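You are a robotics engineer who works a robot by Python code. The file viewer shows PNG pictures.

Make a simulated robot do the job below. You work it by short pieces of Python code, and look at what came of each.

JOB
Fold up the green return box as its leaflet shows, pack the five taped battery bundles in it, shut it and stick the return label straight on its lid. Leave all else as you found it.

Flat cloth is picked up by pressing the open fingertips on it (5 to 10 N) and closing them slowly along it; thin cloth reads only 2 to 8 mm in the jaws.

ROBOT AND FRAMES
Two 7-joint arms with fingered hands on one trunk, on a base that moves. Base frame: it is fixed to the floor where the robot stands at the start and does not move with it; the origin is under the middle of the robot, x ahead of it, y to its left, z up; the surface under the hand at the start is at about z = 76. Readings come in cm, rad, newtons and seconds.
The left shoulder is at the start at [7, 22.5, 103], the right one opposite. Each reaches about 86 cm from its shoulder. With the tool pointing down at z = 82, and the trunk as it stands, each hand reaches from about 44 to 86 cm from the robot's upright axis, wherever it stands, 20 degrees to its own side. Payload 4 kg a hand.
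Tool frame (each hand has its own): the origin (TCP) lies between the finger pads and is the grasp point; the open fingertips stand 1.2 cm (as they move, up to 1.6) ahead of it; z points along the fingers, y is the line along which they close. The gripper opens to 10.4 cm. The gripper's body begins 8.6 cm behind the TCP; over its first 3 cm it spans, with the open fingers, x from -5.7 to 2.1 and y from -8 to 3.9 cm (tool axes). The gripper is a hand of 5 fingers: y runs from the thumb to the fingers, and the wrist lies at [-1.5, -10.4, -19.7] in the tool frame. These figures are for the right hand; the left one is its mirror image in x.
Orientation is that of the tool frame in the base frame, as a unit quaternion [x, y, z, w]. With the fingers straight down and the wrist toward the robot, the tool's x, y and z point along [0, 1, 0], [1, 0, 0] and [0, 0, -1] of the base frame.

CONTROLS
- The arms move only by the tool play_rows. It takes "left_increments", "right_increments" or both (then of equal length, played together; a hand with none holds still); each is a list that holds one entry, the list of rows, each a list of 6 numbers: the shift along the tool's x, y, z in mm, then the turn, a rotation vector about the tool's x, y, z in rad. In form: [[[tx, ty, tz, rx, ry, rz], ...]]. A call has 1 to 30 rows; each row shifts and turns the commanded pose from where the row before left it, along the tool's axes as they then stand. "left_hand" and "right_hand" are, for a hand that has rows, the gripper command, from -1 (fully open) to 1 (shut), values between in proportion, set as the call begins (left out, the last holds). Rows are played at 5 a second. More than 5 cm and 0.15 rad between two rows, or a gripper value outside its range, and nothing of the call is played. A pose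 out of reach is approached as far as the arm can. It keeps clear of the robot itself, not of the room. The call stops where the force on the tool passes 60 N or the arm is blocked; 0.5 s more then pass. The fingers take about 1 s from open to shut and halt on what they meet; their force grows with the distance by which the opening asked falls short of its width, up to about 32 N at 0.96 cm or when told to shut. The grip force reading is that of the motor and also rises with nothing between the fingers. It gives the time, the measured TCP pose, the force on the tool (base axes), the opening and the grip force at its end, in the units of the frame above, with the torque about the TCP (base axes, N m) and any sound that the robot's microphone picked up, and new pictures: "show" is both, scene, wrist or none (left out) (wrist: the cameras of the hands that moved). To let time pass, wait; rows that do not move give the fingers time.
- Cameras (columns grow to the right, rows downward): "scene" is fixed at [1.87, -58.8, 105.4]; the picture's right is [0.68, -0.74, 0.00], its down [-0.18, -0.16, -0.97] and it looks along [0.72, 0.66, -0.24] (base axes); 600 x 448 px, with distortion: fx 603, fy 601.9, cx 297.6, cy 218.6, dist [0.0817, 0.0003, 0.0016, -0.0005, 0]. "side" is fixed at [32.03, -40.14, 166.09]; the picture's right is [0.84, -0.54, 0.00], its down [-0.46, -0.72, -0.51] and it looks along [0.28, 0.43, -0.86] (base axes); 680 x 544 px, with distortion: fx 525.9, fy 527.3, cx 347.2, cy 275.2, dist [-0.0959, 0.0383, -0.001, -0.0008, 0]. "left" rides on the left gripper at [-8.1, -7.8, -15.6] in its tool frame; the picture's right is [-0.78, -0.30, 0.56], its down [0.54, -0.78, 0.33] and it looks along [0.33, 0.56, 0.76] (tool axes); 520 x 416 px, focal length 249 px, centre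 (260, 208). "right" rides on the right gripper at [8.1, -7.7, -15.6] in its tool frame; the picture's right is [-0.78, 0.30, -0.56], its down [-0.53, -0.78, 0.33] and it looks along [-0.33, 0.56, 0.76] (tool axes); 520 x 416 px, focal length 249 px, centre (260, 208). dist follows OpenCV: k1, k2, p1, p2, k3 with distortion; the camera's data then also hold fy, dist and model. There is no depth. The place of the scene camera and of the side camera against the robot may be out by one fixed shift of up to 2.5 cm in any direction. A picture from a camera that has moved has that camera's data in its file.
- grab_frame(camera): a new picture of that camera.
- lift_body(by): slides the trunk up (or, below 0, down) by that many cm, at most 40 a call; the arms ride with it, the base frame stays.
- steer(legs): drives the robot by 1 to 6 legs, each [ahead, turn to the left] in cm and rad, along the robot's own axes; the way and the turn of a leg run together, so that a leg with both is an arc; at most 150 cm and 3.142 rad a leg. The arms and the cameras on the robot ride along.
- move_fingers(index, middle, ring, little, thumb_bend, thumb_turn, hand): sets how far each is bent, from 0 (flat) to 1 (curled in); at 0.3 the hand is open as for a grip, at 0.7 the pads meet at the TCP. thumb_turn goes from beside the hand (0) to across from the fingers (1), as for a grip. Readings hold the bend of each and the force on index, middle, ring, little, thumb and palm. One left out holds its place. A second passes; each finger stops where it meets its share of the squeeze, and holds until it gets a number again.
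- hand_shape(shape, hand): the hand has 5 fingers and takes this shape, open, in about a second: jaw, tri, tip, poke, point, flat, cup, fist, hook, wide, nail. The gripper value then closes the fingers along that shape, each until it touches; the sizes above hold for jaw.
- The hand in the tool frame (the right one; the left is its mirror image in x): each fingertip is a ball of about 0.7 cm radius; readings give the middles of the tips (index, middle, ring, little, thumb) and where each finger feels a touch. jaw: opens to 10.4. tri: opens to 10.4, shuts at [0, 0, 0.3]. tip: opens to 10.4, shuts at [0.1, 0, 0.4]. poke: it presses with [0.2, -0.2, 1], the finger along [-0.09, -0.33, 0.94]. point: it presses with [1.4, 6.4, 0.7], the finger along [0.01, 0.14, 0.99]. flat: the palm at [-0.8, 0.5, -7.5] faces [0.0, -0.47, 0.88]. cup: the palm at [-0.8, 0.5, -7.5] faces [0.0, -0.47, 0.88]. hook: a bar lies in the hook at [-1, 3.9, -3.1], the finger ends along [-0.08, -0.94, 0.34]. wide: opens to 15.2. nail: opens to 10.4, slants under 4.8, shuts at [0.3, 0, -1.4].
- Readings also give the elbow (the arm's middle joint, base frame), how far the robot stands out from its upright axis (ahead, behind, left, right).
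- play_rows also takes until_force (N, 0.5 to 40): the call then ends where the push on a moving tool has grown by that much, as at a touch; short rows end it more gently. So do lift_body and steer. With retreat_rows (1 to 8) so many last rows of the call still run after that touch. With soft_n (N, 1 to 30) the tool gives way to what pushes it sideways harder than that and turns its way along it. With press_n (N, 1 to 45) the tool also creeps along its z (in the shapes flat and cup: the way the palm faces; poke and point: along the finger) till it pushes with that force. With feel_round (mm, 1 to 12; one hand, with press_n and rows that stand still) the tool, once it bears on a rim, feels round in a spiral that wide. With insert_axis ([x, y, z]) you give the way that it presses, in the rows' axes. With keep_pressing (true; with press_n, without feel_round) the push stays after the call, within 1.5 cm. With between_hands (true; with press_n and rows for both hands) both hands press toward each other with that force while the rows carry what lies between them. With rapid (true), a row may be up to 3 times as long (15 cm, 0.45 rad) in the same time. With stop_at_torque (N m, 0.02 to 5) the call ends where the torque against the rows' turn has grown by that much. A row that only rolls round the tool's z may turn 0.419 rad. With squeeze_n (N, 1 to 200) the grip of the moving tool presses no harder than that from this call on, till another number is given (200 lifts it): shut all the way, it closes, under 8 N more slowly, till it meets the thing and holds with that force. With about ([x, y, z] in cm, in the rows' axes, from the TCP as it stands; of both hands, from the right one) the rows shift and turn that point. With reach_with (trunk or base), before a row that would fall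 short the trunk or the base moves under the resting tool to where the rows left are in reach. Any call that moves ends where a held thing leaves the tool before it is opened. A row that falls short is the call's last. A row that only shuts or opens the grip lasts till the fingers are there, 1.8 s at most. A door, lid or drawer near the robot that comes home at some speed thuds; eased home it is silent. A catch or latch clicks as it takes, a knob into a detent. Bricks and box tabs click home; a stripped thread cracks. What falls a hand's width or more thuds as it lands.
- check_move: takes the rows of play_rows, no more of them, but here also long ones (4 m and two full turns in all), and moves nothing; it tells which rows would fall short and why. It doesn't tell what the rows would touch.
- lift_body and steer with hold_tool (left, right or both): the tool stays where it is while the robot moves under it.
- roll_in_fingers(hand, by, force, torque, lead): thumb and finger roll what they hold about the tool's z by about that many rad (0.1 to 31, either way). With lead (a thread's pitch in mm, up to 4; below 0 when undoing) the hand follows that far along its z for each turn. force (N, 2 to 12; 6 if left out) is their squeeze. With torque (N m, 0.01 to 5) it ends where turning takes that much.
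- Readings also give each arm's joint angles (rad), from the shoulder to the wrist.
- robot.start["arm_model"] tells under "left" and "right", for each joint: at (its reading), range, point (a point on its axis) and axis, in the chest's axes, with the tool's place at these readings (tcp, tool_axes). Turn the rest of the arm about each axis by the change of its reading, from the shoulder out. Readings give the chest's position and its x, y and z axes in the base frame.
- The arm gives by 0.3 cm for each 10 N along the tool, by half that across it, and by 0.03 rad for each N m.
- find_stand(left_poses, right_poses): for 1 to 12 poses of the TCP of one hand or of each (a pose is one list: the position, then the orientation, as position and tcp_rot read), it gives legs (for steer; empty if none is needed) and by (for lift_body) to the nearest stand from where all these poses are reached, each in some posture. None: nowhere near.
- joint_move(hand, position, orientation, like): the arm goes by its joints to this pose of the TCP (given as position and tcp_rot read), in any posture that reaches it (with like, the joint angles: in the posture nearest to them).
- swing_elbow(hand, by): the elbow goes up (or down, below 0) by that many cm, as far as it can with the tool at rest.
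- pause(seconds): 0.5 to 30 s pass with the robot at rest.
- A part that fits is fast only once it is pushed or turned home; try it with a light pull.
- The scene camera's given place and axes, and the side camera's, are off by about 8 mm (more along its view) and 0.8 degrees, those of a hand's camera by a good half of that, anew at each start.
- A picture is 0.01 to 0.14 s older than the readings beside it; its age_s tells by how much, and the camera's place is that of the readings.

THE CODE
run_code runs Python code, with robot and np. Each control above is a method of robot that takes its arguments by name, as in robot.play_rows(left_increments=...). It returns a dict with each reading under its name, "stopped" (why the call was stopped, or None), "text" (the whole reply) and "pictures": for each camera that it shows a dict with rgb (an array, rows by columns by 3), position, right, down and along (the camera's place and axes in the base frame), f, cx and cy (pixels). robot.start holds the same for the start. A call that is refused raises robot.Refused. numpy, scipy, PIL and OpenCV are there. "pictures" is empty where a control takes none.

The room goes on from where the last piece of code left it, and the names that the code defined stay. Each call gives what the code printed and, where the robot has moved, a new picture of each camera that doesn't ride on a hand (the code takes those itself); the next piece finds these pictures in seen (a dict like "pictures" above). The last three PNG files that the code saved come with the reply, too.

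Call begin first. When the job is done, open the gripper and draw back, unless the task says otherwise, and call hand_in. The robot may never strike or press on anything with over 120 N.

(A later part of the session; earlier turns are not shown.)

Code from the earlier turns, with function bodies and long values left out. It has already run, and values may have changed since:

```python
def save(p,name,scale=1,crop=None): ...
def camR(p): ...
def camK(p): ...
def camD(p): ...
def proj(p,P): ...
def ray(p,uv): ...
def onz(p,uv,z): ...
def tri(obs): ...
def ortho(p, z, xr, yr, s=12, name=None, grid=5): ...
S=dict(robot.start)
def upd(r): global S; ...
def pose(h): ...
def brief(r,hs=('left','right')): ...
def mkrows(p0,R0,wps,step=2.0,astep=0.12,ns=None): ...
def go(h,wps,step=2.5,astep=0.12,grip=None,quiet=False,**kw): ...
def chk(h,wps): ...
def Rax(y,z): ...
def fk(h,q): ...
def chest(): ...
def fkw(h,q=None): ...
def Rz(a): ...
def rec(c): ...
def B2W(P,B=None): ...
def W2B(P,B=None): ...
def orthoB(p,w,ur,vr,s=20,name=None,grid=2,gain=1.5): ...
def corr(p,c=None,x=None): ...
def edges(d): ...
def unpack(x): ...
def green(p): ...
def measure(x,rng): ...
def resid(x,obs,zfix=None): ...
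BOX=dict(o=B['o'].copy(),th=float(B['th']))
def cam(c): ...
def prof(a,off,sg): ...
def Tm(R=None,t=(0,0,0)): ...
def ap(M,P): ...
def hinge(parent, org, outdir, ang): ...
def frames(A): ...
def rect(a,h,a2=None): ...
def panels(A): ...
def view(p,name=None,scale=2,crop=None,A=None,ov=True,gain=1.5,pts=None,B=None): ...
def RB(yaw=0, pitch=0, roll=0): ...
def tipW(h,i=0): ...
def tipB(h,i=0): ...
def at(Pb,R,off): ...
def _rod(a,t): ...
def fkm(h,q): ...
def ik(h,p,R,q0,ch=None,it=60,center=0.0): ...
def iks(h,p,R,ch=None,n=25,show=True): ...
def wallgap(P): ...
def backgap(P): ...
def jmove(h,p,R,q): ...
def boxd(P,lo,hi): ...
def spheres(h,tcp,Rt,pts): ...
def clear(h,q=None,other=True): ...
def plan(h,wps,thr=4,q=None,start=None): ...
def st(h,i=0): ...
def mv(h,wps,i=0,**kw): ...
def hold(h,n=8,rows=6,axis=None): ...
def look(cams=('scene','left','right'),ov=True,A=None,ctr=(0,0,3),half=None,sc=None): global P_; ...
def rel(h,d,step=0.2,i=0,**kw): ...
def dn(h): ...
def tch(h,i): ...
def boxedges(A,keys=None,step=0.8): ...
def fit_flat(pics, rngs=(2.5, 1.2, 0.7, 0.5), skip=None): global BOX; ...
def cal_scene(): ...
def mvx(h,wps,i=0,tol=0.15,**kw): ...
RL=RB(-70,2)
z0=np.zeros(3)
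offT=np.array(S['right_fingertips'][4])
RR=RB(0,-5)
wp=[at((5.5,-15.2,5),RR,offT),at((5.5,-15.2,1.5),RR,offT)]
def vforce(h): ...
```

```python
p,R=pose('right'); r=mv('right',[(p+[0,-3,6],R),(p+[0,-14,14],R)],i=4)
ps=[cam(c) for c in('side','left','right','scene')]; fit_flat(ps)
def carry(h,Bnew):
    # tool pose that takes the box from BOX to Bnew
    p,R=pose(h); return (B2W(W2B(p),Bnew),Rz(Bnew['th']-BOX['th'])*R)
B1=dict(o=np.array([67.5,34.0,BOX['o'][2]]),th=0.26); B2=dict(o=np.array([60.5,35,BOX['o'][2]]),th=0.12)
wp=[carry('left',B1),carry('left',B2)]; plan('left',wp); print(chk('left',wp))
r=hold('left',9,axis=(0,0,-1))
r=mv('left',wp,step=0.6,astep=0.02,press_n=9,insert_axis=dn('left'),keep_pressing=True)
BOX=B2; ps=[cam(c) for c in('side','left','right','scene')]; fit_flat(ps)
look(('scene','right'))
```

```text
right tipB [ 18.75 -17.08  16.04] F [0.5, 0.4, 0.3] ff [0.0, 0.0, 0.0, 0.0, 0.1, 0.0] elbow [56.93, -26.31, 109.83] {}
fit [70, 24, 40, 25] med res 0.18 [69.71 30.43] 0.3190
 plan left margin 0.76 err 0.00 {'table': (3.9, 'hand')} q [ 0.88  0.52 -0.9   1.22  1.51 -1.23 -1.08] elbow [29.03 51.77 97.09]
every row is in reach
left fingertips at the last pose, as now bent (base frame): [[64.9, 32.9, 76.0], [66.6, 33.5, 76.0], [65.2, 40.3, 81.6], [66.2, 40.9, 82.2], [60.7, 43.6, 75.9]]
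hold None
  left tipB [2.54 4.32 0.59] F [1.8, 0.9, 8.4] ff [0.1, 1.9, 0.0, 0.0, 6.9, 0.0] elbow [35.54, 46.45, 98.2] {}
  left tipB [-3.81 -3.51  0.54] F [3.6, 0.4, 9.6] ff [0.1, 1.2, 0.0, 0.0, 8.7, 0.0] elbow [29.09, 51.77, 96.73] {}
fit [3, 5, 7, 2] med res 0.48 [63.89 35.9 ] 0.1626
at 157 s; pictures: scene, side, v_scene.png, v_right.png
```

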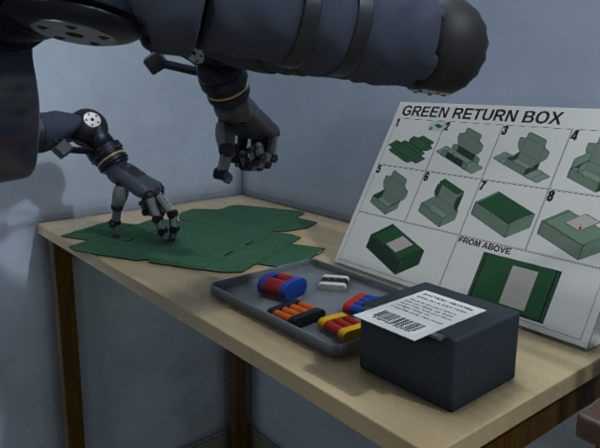

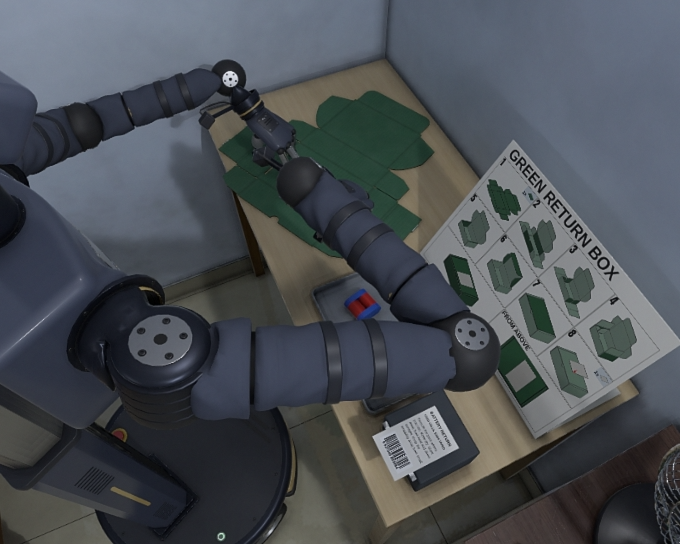

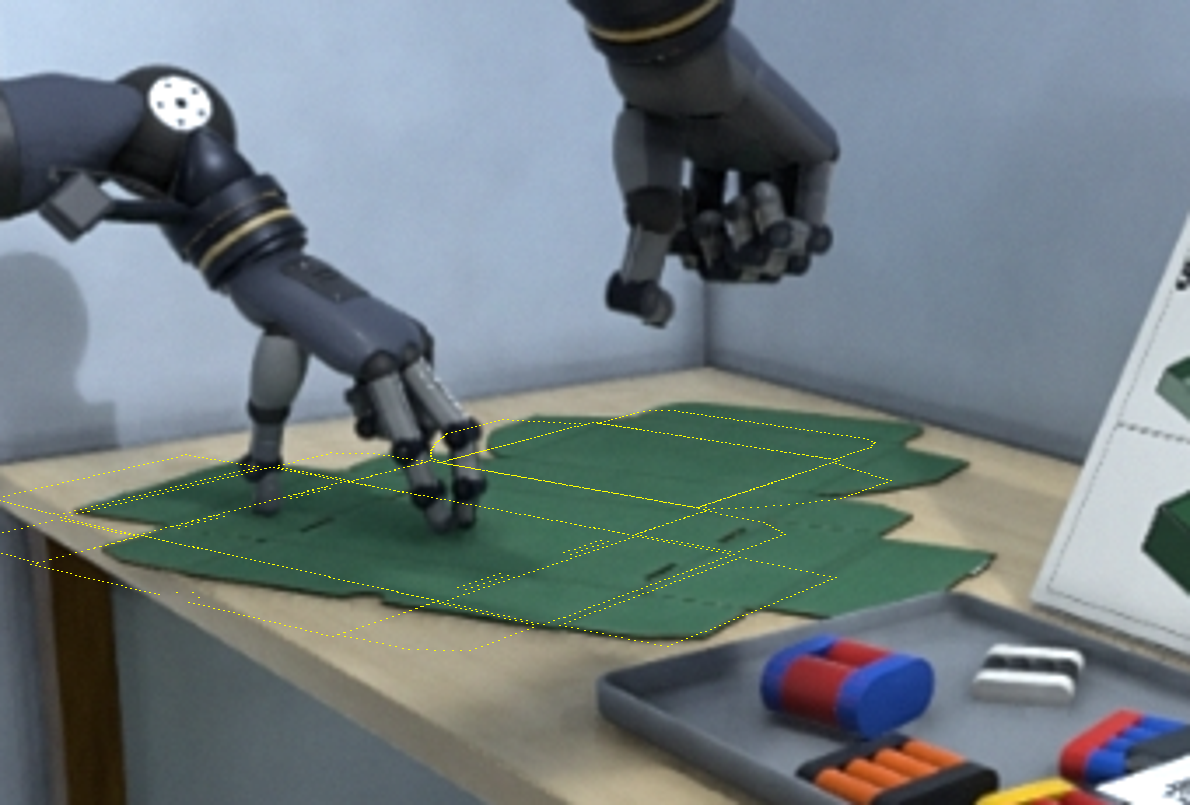

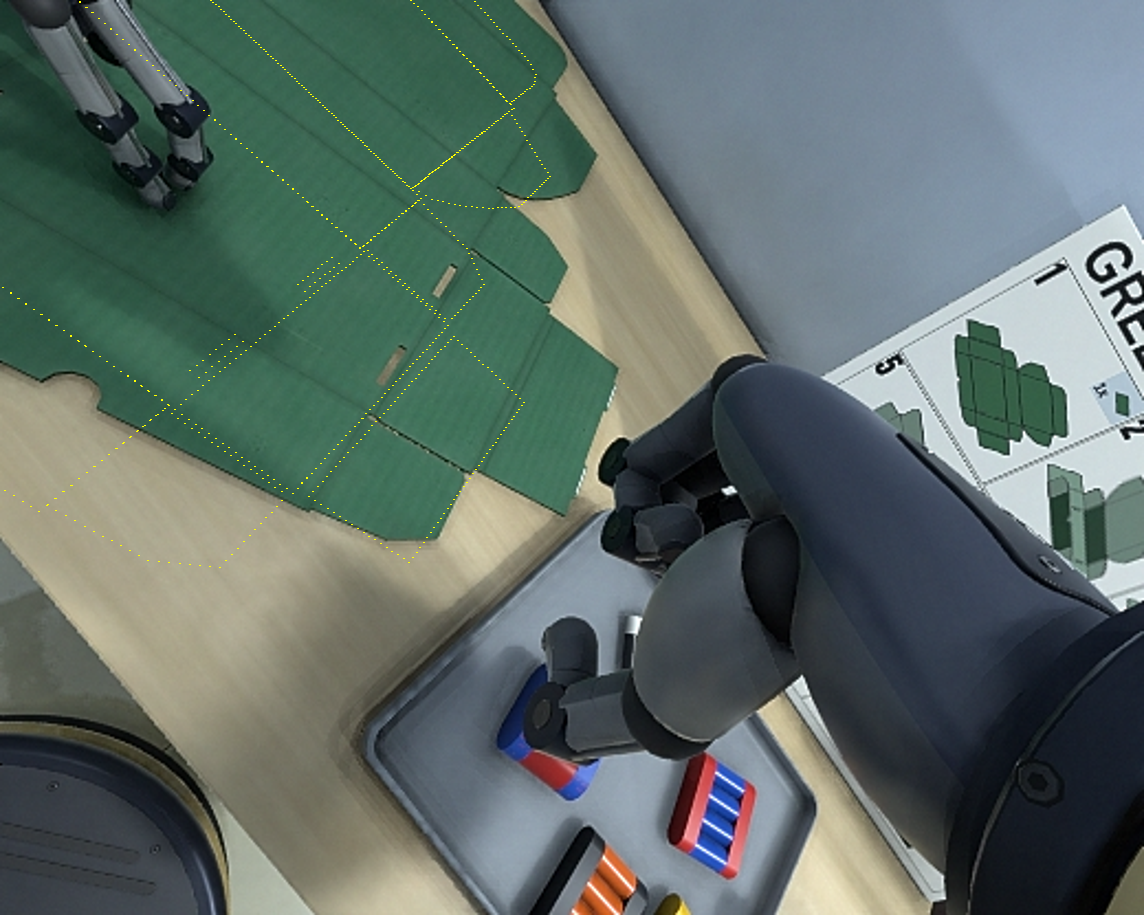

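```python
r=rel('left',(0,0,7),step=1.5)
BOX=dict(o=np.array([69.7,31.3,BOX['o'][2]]),th=0.32)
ps=[cam(c) for c in('side','left','right','scene')]; fit_flat(ps)
r=upd(robot.hand_shape(shape='flat',hand='left')); r=upd(robot.hand_shape(shape='flat',hand='right'))
r=upd(robot.pause(seconds=0.5))
fL=np.array(S['left_fingertips'][1]); fR=np.array(S['right_fingertips'][1]); print(fL,fR)
RL=RB(-20,5); RR=RB(28,5)
wl=[at((-8,11,7),RL,fL),at((-8,11,2),RL,fL)]; wr=[at((9,11,12),RR,fR),at((9,11,2),RR,fR)]
plan('left',wl); plan('right',wr); print(chk('left',wl),chk('right',wr))
```

```text
left tipB [2.91 0.86 7.07] F [0.8, 0.4, -0.4] ff [0.0, 0.0, 0.0, 0.0, 0.0, 0.1] elbow [29.54, 53.21, 99.1] {}
fit [62, 47, 40, 23] med res 0.39 [68.95 30.75] 0.3307
[ 1.16 10.57 -1.96] [-1.06 10.59 -1.9 ]
 plan left margin 0.77 err 0.00 {'table': (2.2, 'hand')} q [ 0.68  0.57 -0.86  1.55  0.59 -0.96  0.4 ] elbow [24.55 51.6  93.19]
 plan right margin 0.36 err 0.00 {'table': (2.3, 'hand')} q [ 1.13  0.58 -1.55  1.49  0.72 -0.72  0.75] elbow [ 57.45 -19.3  102.48]
every row is in reach
left fingertips at the last pose, as now bent (base frame): [[75.3, 39.6, 78.7], [76.5, 41.7, 78.5], [75.6, 43.9, 78.8], [73.4, 46.2, 79.8], [71.2, 36.6, 80.7]] every row is in reach
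right fingertips at the last pose, as now bent (base frame): [[79.9, 26.4, 79.0], [82.3, 25.6, 78.4], [83.1, 23.5, 78.9], [83.3, 20.3, 79.9], [74.9, 25.4, 80.7]]
at 162 s; pictures: scene, side
```

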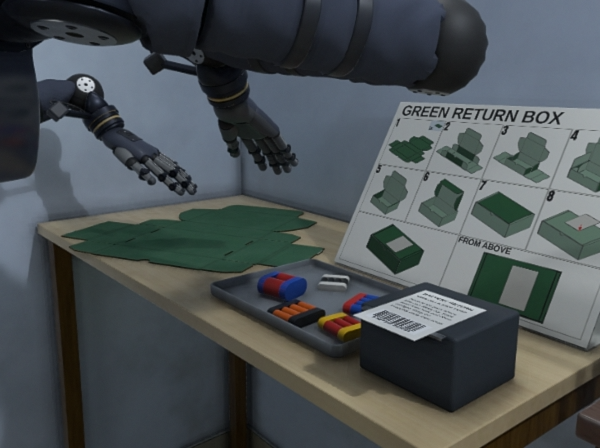

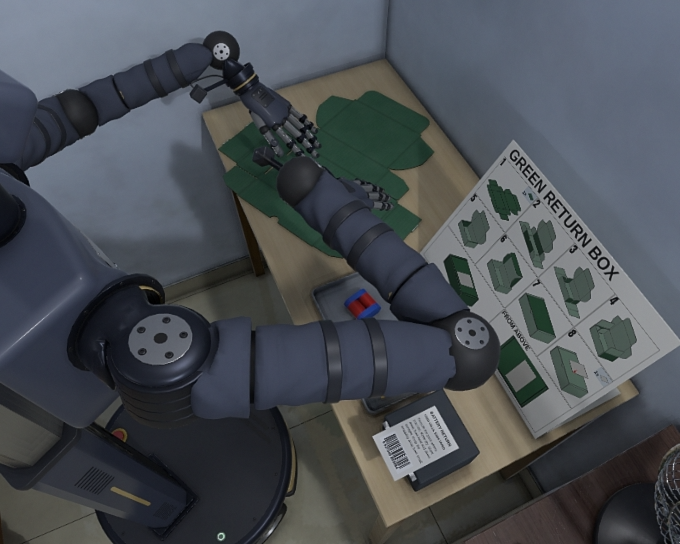

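```python
def both(wl,wr,ns,**kw):
    L=mkrows(*pose('left'),wl,ns=ns); Rr=mkrows(*pose('right'),wr,ns=ns)
    for i in range(0,len(L),30):
        r=upd(robot.play_rows(left_increments=[L[i:i+30]],right_increments=[Rr[i:i+30]],**kw))
        if r['stopped']: print('  !',r['stopped']); break
    return r
r=mvx('left',wl,i=1); r=mvx('right',wr,i=1)
r=rel('left',(0,0,-2),i=1,until_force=3); r=rel('right',(0,0,-2),i=1,until_force=3)
print(tch('left',1),tch('right',1))
B1=dict(o=np.array([67.3,33.8,BOX['o'][2]]),th=0.29)
r=both([pose('left')],[pose('right')],[5],press_n=4,insert_axis=dn('left'),keep_pressing=True); st('left',1); st('right',1)
r=both([carry('left',B1)],[carry('right',B1)],[10],press_n=4,insert_axis=dn('left'),keep_pressing=True); st('left',1); st('right',1)
BOX=B1; ps=[cam(c) for c in('side','left','right','scene')]; fit_flat(ps)
look(('scene','right'))
```

```text
left tipB [-7.99 10.58  1.97] F [0.4, -0.2, -0.1] ff [0.0, 0.0, 0.1, 0.1, 0.0, 0.1] elbow [23.88, 51.38, 93.05] {'table': (2.1, 'hand')}
  refine
  left tipB [-7.93 11.04  1.99] F [0.1, -0.3, 0.2] ff [0.0, 0.0, 0.0, 0.0, 0.0, 0.0] elbow [24.22, 51.33, 93.09] {'table': (2.1, 'hand')}
  right tipB [ 9.   10.88  2.01] F [-0.5, 0.0, 0.0] ff [0.1, 0.1, 0.0, 0.1, 0.1, 0.1] elbow [57.35, -19.62, 102.03] {'table': (2.2, 'hand')}
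  ! stopped in row 10 (left hand): the force on the tool changed by as much as was asked; the commanded pose now lies on the row's line, as far along as the tool got ["stopped in row 10 (left hand): the force on the tool changed by as much as was asked; the commanded pose now lies on the row's line, as far along as the tool got"]
  left tipB [-7.79 11.12  0.41] F [-0.3, -0.2, 2.1] ff [0.1, 2.1, 0.0, 0.0, 0.0, 0.1] elbow [24.44, 51.3, 92.38] {'table': (0.4, 'hand')}
  right tipB [ 9.03 10.84  0.21] F [-0.6, -0.2, 1.0] ff [0.0, 1.8, 0.1, 0.0, 0.1, 0.0] elbow [57.1, -19.19, 100.99] {'table': (0.4, 'hand')}
(array([0.06, 0.09, 0.5 ]), array([-7.94, 11.08, -0.27])) (array([-0.03,  0.02,  0.56]), array([ 9.02, 10.92, -0.35]))
  left tipB [-7.95 11.13  0.47] F [0.6, 0.2, 3.6] ff [0.1, 3.7, 0.1, 0.0, 0.0, 0.0] elbow [24.22, 51.16, 92.18] {'table': (0.5, 'hand')}
  right tipB [ 8.98 10.83  0.32] F [-0.2, 0.5, 3.5] ff [0.1, 3.3, 0.0, 0.1, 0.0, 0.1] elbow [56.73, -18.89, 101.16] {'table': (0.3, 'hand')}
  left tipB [-10.76  10.84   0.38] F [0.6, -2.0, 3.7] ff [0.0, 4.1, 0.0, 0.0, 0.0, 0.0] elbow [22.46, 52.8, 93.4] {'table': (0.5, 'hand')}
  right tipB [ 6.12 10.    0.17] F [2.4, -1.0, 4.4] ff [0.1, 4.2, 0.1, 0.0, 0.0, 0.0] elbow [56.43, -17.2, 99.76] {'table': (0.3, 'hand')}
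fit [57, 23, 9, 28] med res 0.18 [68.37 32.15] 0.3145
at 178 s; pictures: scene, side, v_scene.png, v_right.png
```

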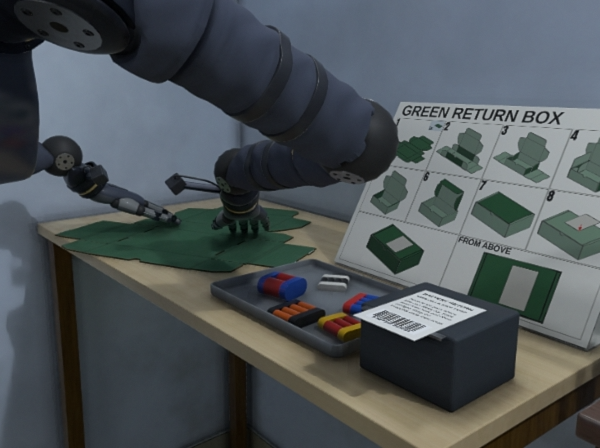

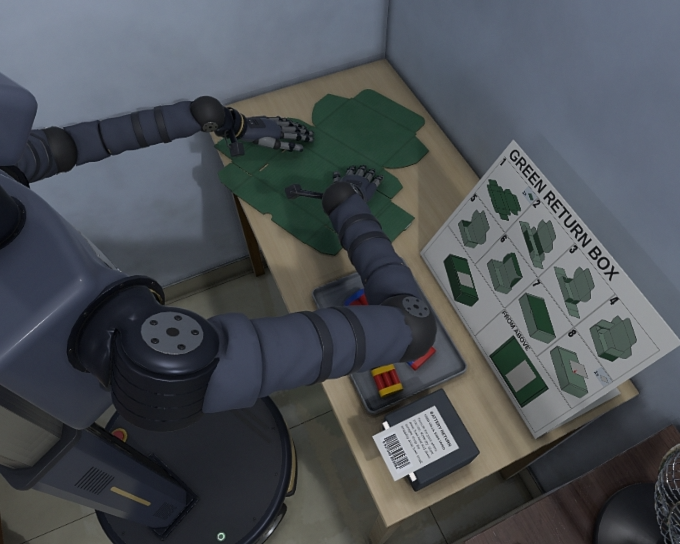

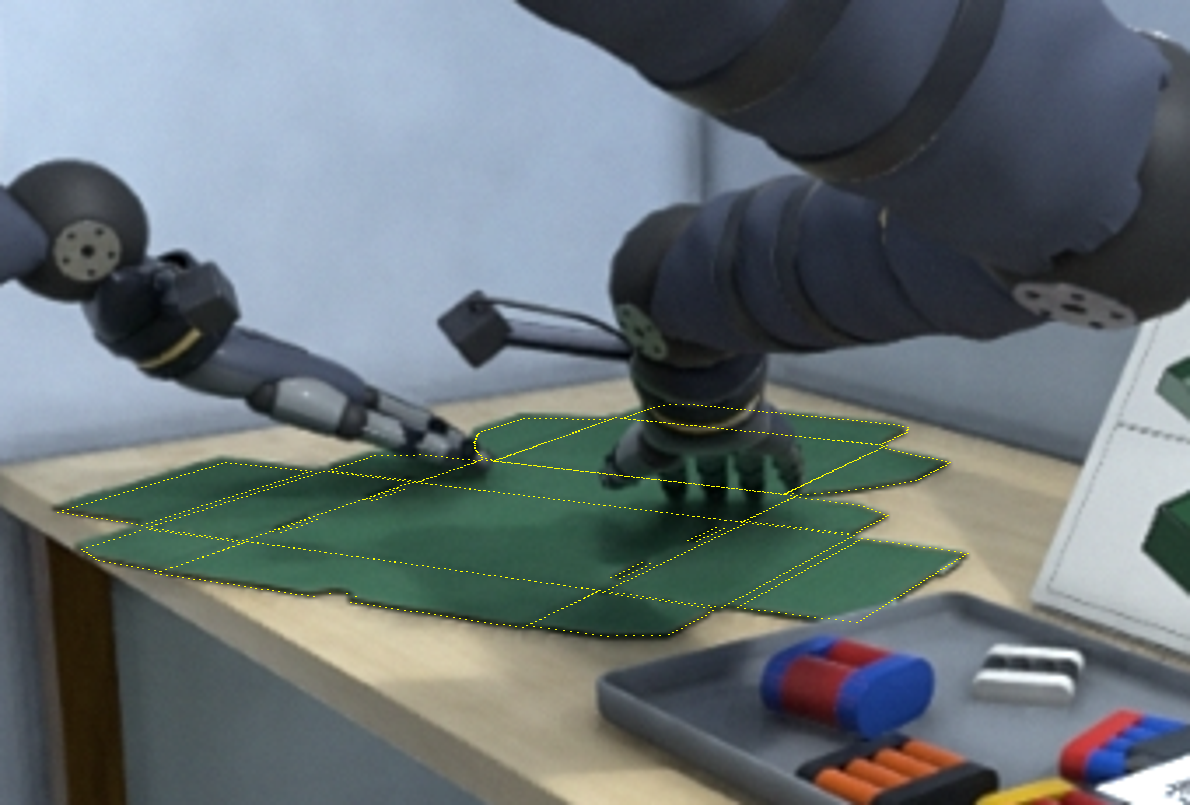

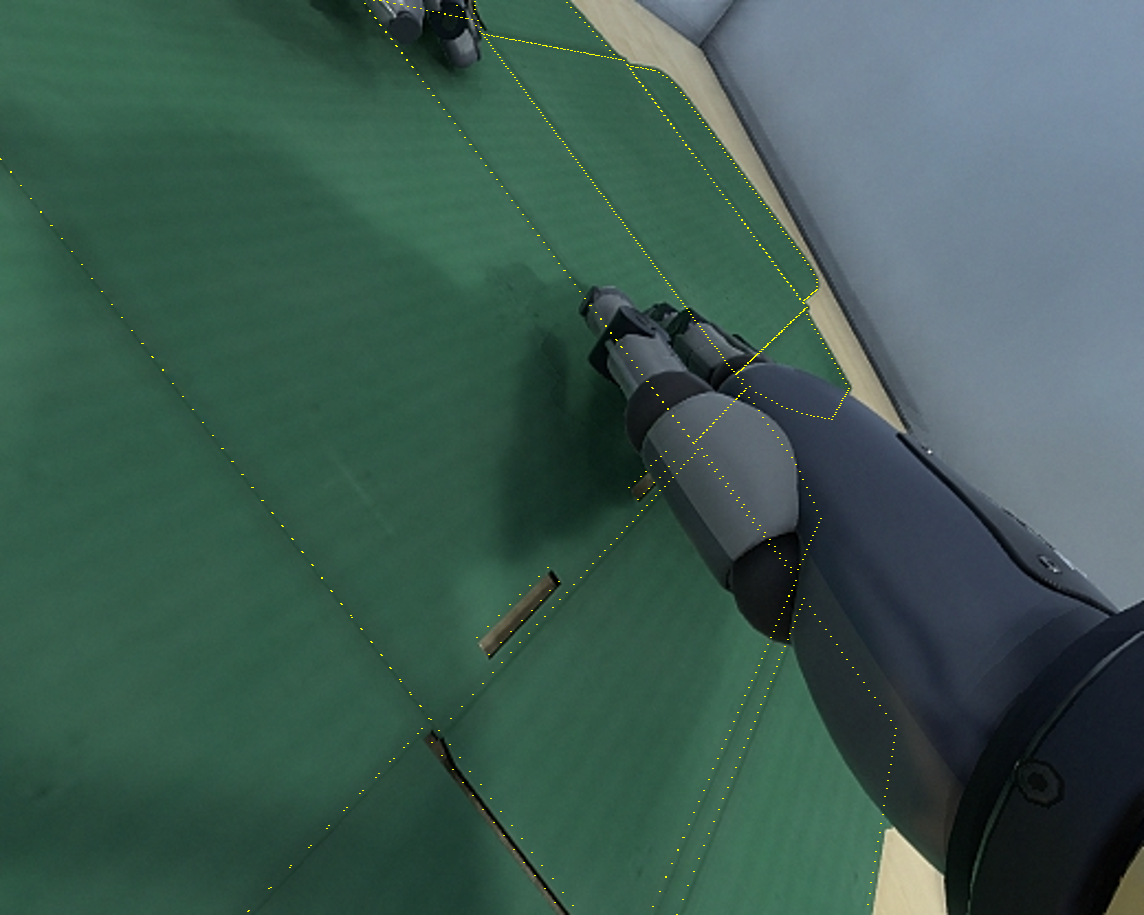

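```python
def refit(cs=('side','left','right','scene'),**kw):
    ps=[cam(c) for c in cs]; fit_flat(ps,**kw); return ps
def drag(o,th,n=7,ns=12):
    global BOX
    B0=BOX; B1=dict(o=np.array([o[0],o[1],BOX['o'][2]]),th=th); t0=[tipB('left',1),tipB('right',1)]
    wl,wr=[carry('left',B1)],[carry('right',B1)]; plan('left',wl,thr=0);plan('right',wr,thr=0)
    r=both(wl,wr,[ns],press_n=n,insert_axis=dn('left'),keep_pressing=True)
    BOX=dict(o=B0['o']+0.75*(B1['o']-B0['o']),th=B0['th']+0.75*(th-B0['th'])); refit()
    print('slip',tipB('left',1)-t0[0],tipB('right',1)-t0[1],S['left_contact_force'],S['right_contact_force'],S['left_finger forces'],S['right_finger forces'])
drag((65,33.7),0.25)
look(('scene',))
```

```text
plan left margin 0.96 err 0.00 {} q [ 0.62  0.72 -0.84  1.56  0.81 -0.81  0.15] elbow [20.19 54.57 94.41]
 plan right margin 0.87 err 0.00 {} q [ 0.99  0.47 -1.48  1.6   0.4  -0.94  1.05] elbow [ 55.66 -16.49  97.98]
fit [51, 25, 22, 28] med res 0.19 [67.07 32.74] 0.2954
slip [-0.84 -1.14 -0.12] [-1.16 -1.97  0.16] [1.7, -1.6, 7.1] [3.7, 0.7, 6.5] [0.0, 7.0, 0.0, 0.0, 0.1, 0.1] [0.0, 6.5, 0.0, 0.0, 0.1, 0.0]
at 181 s; pictures: scene, side, v_scene.png
```

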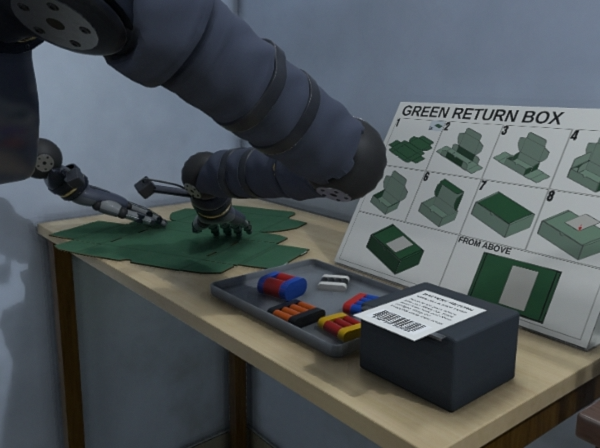

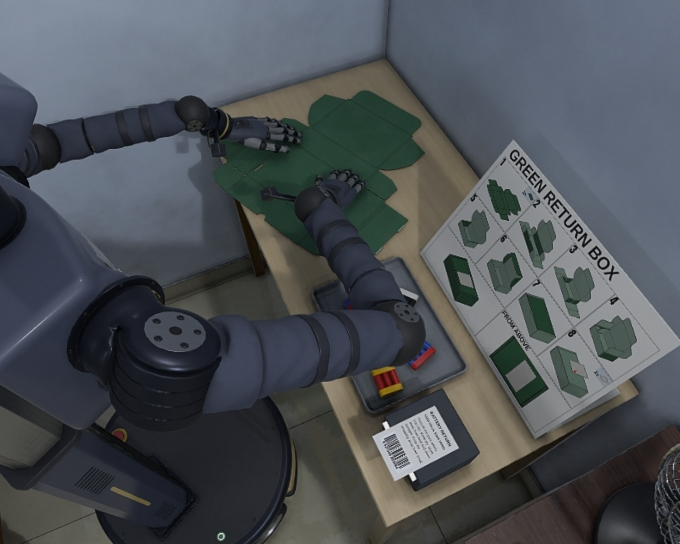

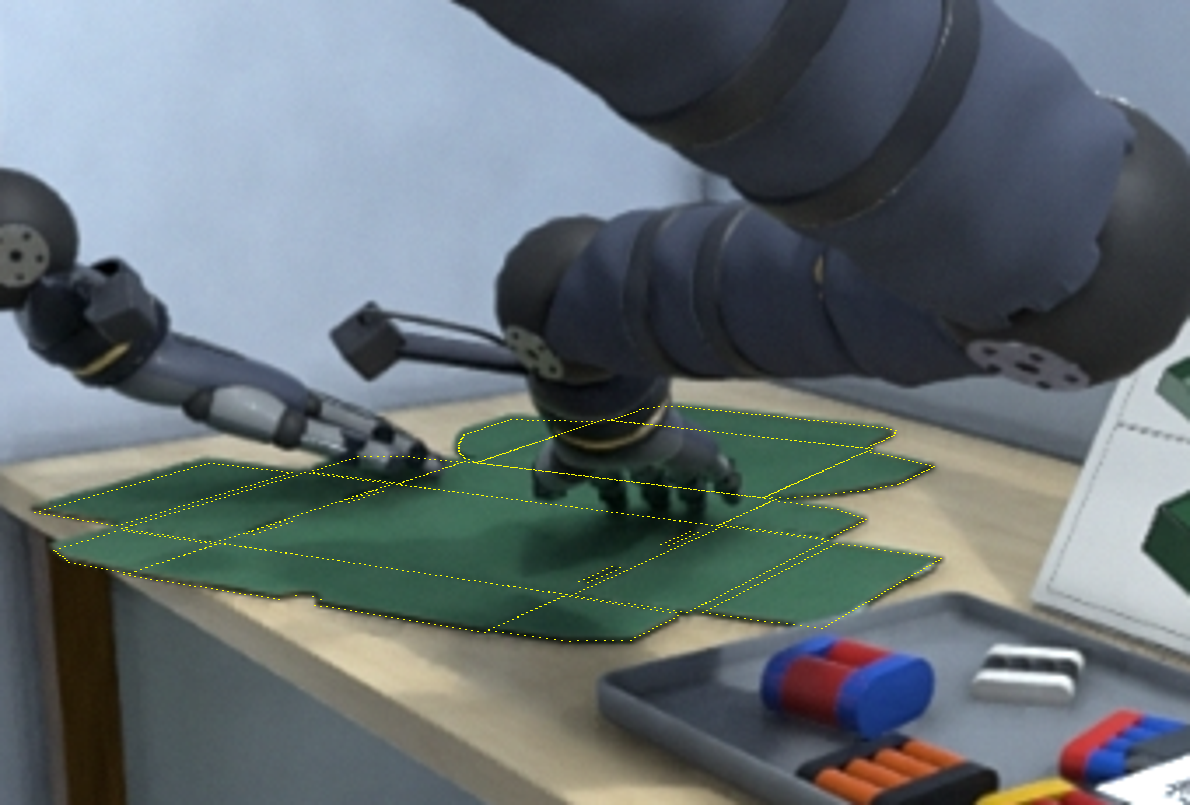

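```python
r=rel('left',(0,0,4),i=1,step=1.5); r=rel('right',(0,0,4),i=1,step=1.5)
RL=RB(-8,-8); RR=RB(20,-8)
wl=[at((-21.5,8.6,4),RL,fL),at((-21.5,8.6,1.5),RL,fL)]; wr=[at((21.8,8.6,4),RR,fR),at((21.8,8.6,1.5),RR,fR)]
plan('left',wl); plan('right',wr); print(chk('left',wl),chk('right',wr))
```

```text
left tipB [-10.6    9.66   3.33] F [-0.7, 1.0, 0.0] ff [0.0, 0.0, 0.0, 0.0, 0.1, 0.1] elbow [20.3, 55.34, 95.56] {'table': (3.5, 'hand')}
  right tipB [6.45 7.98 3.33] F [0.0, 1.0, 0.9] ff [0.1, 0.1, 0.1, 0.0, 0.0, 0.0] elbow [56.43, -16.91, 99.38] {'table': (3.5, 'hand')}
 plan left margin 0.79 err 0.00 {} q [ 0.71  0.81 -0.79  1.57  0.85 -1.16  0.36] elbow [20.03 56.89 97.33]
 plan right margin 0.79 err 0.00 {'tray': (0.2, 'hand')} q [ 1.11  0.77 -1.43  1.68  0.9  -1.02  0.72] elbow [ 55.87 -25.44 103.69]
every row is in reach
left fingertips at the last pose, as now bent (base frame): [[68.5, 53.2, 78.8], [69.0, 55.6, 78.1], [67.9, 57.5, 78.6], [65.5, 59.5, 80.1], [65.3, 49.8, 81.5]] every row is in reach
right fingertips at the last pose, as now bent (base frame): [[79.6, 15.8, 78.7], [81.6, 14.4, 78.0], [82.4, 12.4, 78.6], [82.2, 9.3, 80.2], [75.0, 15.8, 81.4]]
at 184 s; pictures: scene, side
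```

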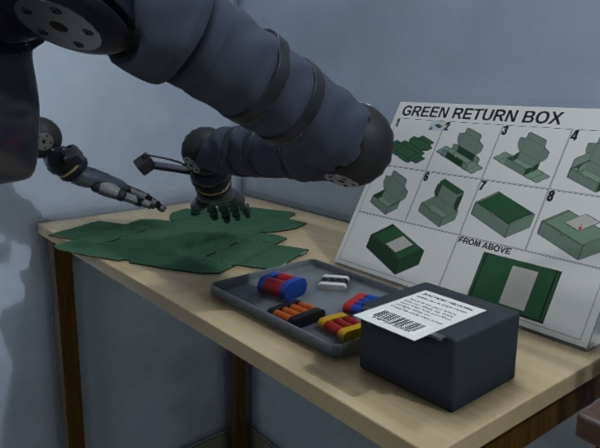

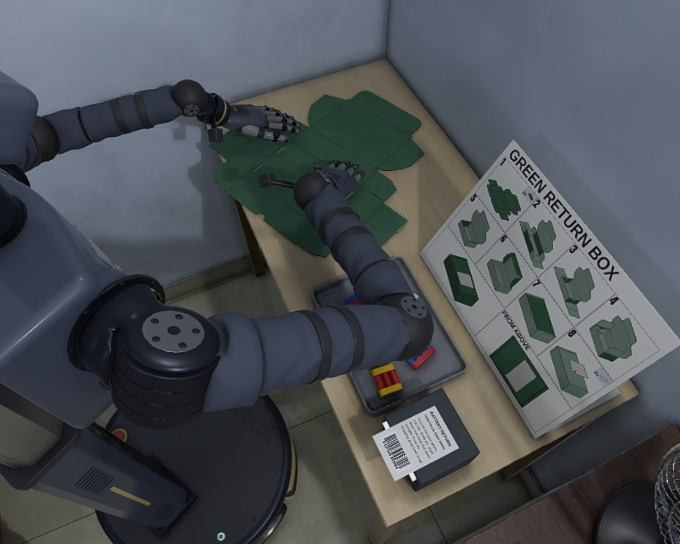

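```python
RL=RB(-8,-12); RR=RB(12,-20)
wl=[at((-21.5,8.6,4),RL,fL),at((-21.5,8.6,1.3),RL,fL)]; wr=[at((21.8,8.6,5),RR,fR),at((21.8,8.6,1.3),RR,fR)]
plan('right',wr)
r=mvx('left',wl,i=1); r=mvx('right',wr,i=1)
r=rel('left',(0,0,-1.6),i=1,until_force=2,step=0.15); r=rel('right',(0,0,-1.6),i=1,until_force=2,step=0.15)
def shift(h,d): p,R=pose(h); return (p+np.array(d,float),R)
r=both([shift('left',(-2.2,0.3,0))],[shift('right',(-6.5,-0.5,0))],[14],press_n=2,insert_axis=[0,0.27,0.96]); st('left',1); st('right',1)
BOX=dict(o=np.array([64.0,33.3,BOX['o'][2]]),th=0.195); refit()
look(('scene','right'))
```

```text
plan right margin 0.65 err 0.00 {'tray': (2.6, 'hand')} q [ 1.18  0.64 -1.39  1.54  1.06 -1.29  0.76] elbow [ 57.68 -21.06 104.34]
  left tipB [-21.15   8.64   1.43] F [0.2, 0.1, -0.1] ff [0.0, 0.0, 0.0, 0.1, 0.0, 0.0] elbow [21.17, 56.6, 97.83] {}
  right tipB [21.82  8.64  1.24] F [-0.1, -0.7, 0.4] ff [0.0, 0.1, 0.0, 0.0, 0.0, 0.0] elbow [57.81, -21.3, 104.14] {'tray': (2.5, 'hand')}
  ! stopped in row 11 (left hand): the force on the tool changed by as much as was asked; the commanded pose now lies on the row's line, as far along as the tool got ["stopped in row 11 (left hand): the force on the tool changed by as much as was asked; the commanded pose now lies on the row's line, as far along as the tool got"]
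  left tipB [-21.27   8.77   0.06] F [1.0, 0.2, 1.0] ff [0.0, 1.0, 0.0, 0.0, 0.0, 0.0] elbow [21.62, 56.47, 97.04] {'table': (3.3, 'hand')}
  ! stopped in row 11 (right hand): the force on the tool changed by as much as was asked; the commanded pose now lies on the row's line, as far along as the tool got ["stopped in row 11 (right hand): the force on the tool changed by as much as was asked; the commanded pose now lies on the row's line, as far along as the tool got"]
  right tipB [21.88  8.38  0.14] F [-0.4, -0.3, 1.9] ff [0.0, 1.3, 0.0, 0.1, 0.0, 0.0] elbow [57.52, -21.18, 103.42] {'tray': (1.3, 'hand')}
  left tipB [-22.28   6.5   -0.  ] F [1.4, 0.0, 2.0] ff [0.0, 3.1, 0.0, 0.0, 0.0, 0.0] elbow [19.08, 57.26, 97.44] {'table': (3.4, 'hand')}
  right tipB [20.31  1.96  0.15] F [1.4, -0.4, 1.6] ff [0.0, 1.9, 0.0, 0.1, 0.0, 0.0] elbow [56.48, -23.35, 103.03] {'tray': (1.2, 'hand')}
fit [49, 11, 22, 9] med res 0.16 [63.94 33.12] 0.1885
at 198 s; pictures: scene, side, v_scene.png, v_right.png
```

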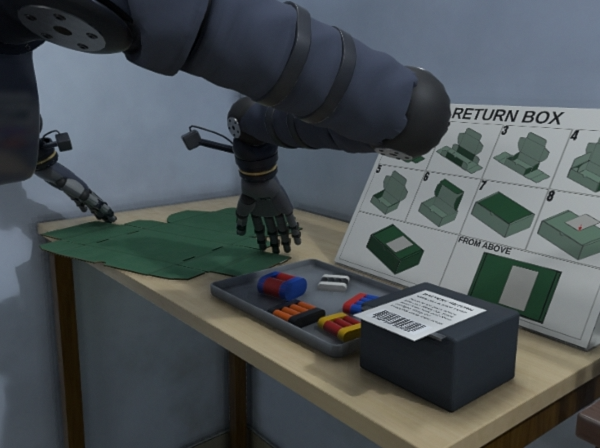

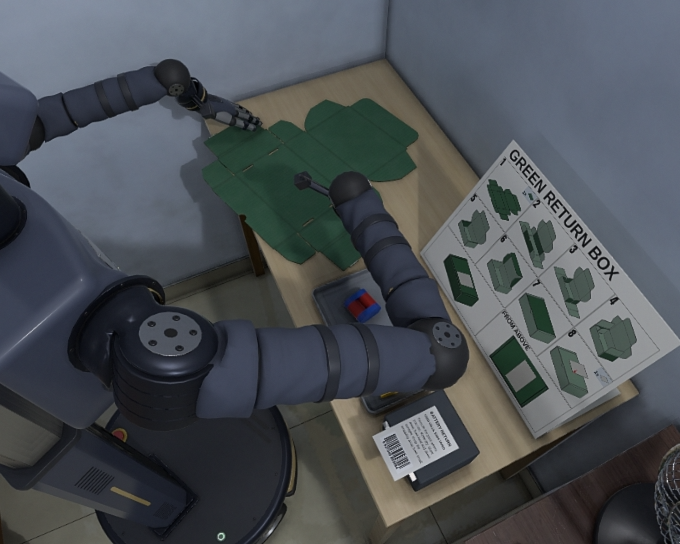

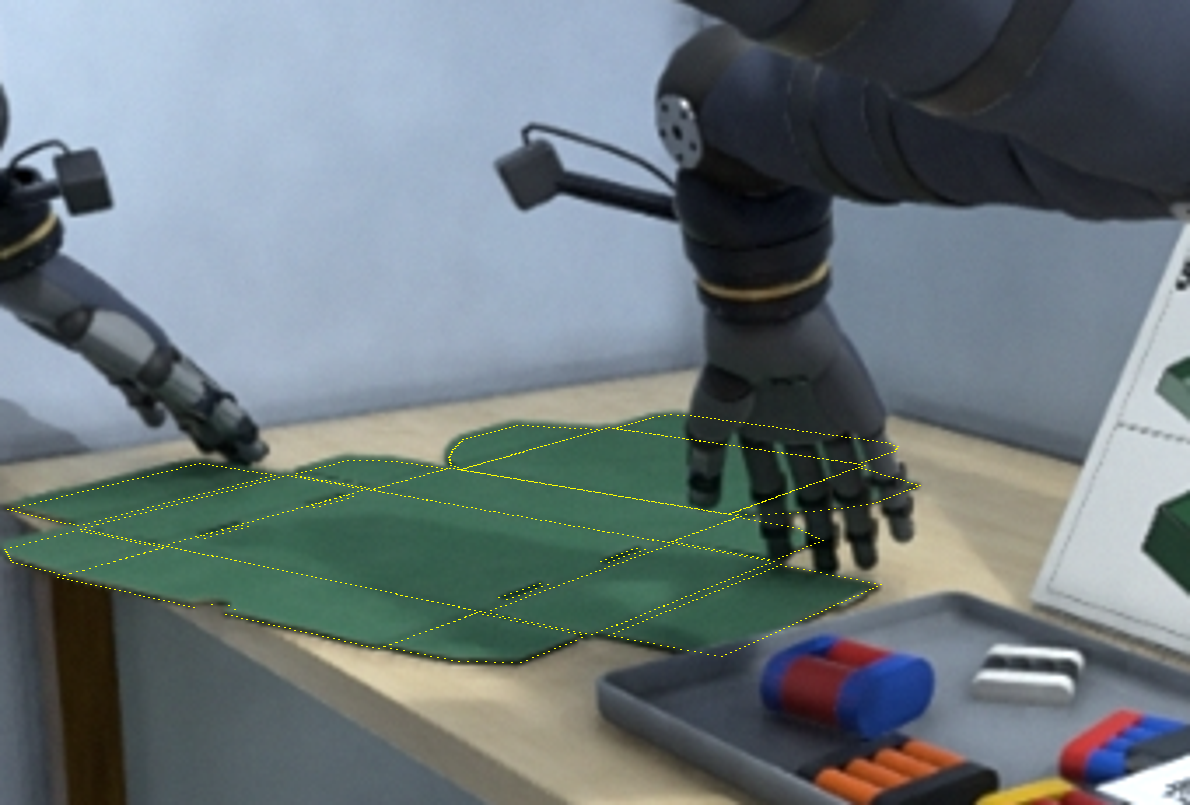

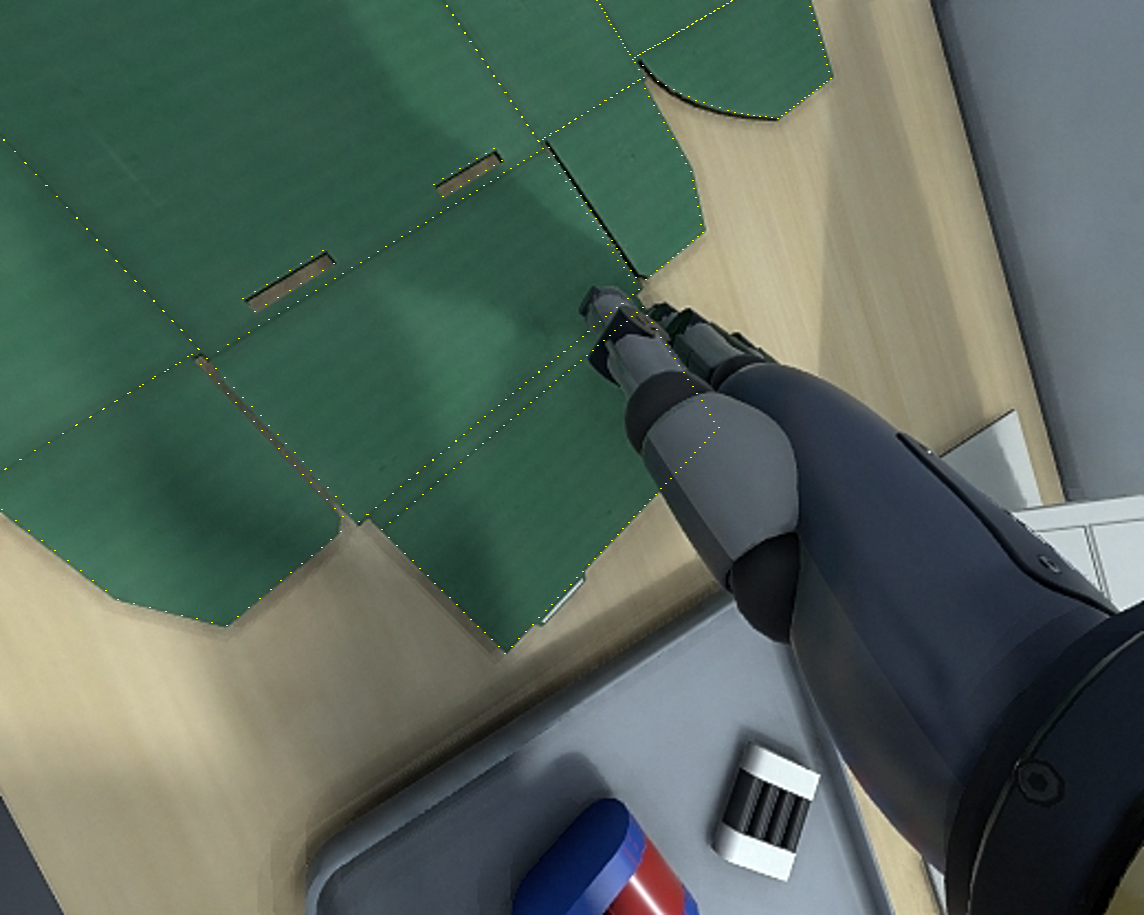

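```python
r=both([shift('left',(-1.8,0.9,0))],[shift('right',(-5.0,0.6,0))],[12],press_n=2,insert_axis=[0,0.27,0.96]); st('left',1); st('right',1)
BOX=dict(o=np.array([60.5,33.5,BOX['o'][2]]),th=0.11)
r=both([shift('left',(0.8,0,1)),shift('left',(0.8,-3,9))],[shift('right',(0.8,0,1)),shift('right',(0.8,0,10))],[2,5]); st('left',1); st('right',1)
refit()
def overhang(Pb):
    P=B2W(Pb); return ((56.8+0.141*(P[...,1]-66.3))-P[...,0])*0.99
print([ (u,round(float(overhang(np.array([u,-13.66,0]))),1)) for u in(-10,-5,0,3,5,10)])
look(('scene','right','side'))
```

```text
left tipB [-22.98   5.75   0.01] F [0.5, -0.9, 3.7] ff [0.1, 3.4, 0.0, 0.0, 0.0, 0.1] elbow [17.36, 57.85, 98.11] {'table': (3.2, 'hand')}
  right tipB [19.42  2.48  0.55] F [0.4, -0.6, 1.5] ff [0.0, 1.2, 0.1, 0.0, 0.1, 0.0] elbow [56.11, -23.39, 101.98] {'tray': (1.6, 'hand')}
  left tipB [-19.69   7.9    8.85] F [-0.2, 0.7, -0.9] ff [0.0, 0.0, 0.0, 0.1, 0.0, 0.0] elbow [19.62, 58.36, 99.81] {}
  right tipB [19.82  8.16 10.29] F [0.3, -0.4, -0.9] ff [0.0, 0.0, 0.0, 0.0, 0.1, 0.1] elbow [57.42, -23.3, 106.38] {}
fit [54, 21, 32, 13] med res 0.18 [60.85 33.65] 0.1198
[(-10, 7.2), (-5, 5.9), (0, 4.6), (3, 3.9), (5, 3.3), (10, 2.1)]
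at 202 s; pictures: scene, side, v_scene.png, v_right.png, v_side.png
```

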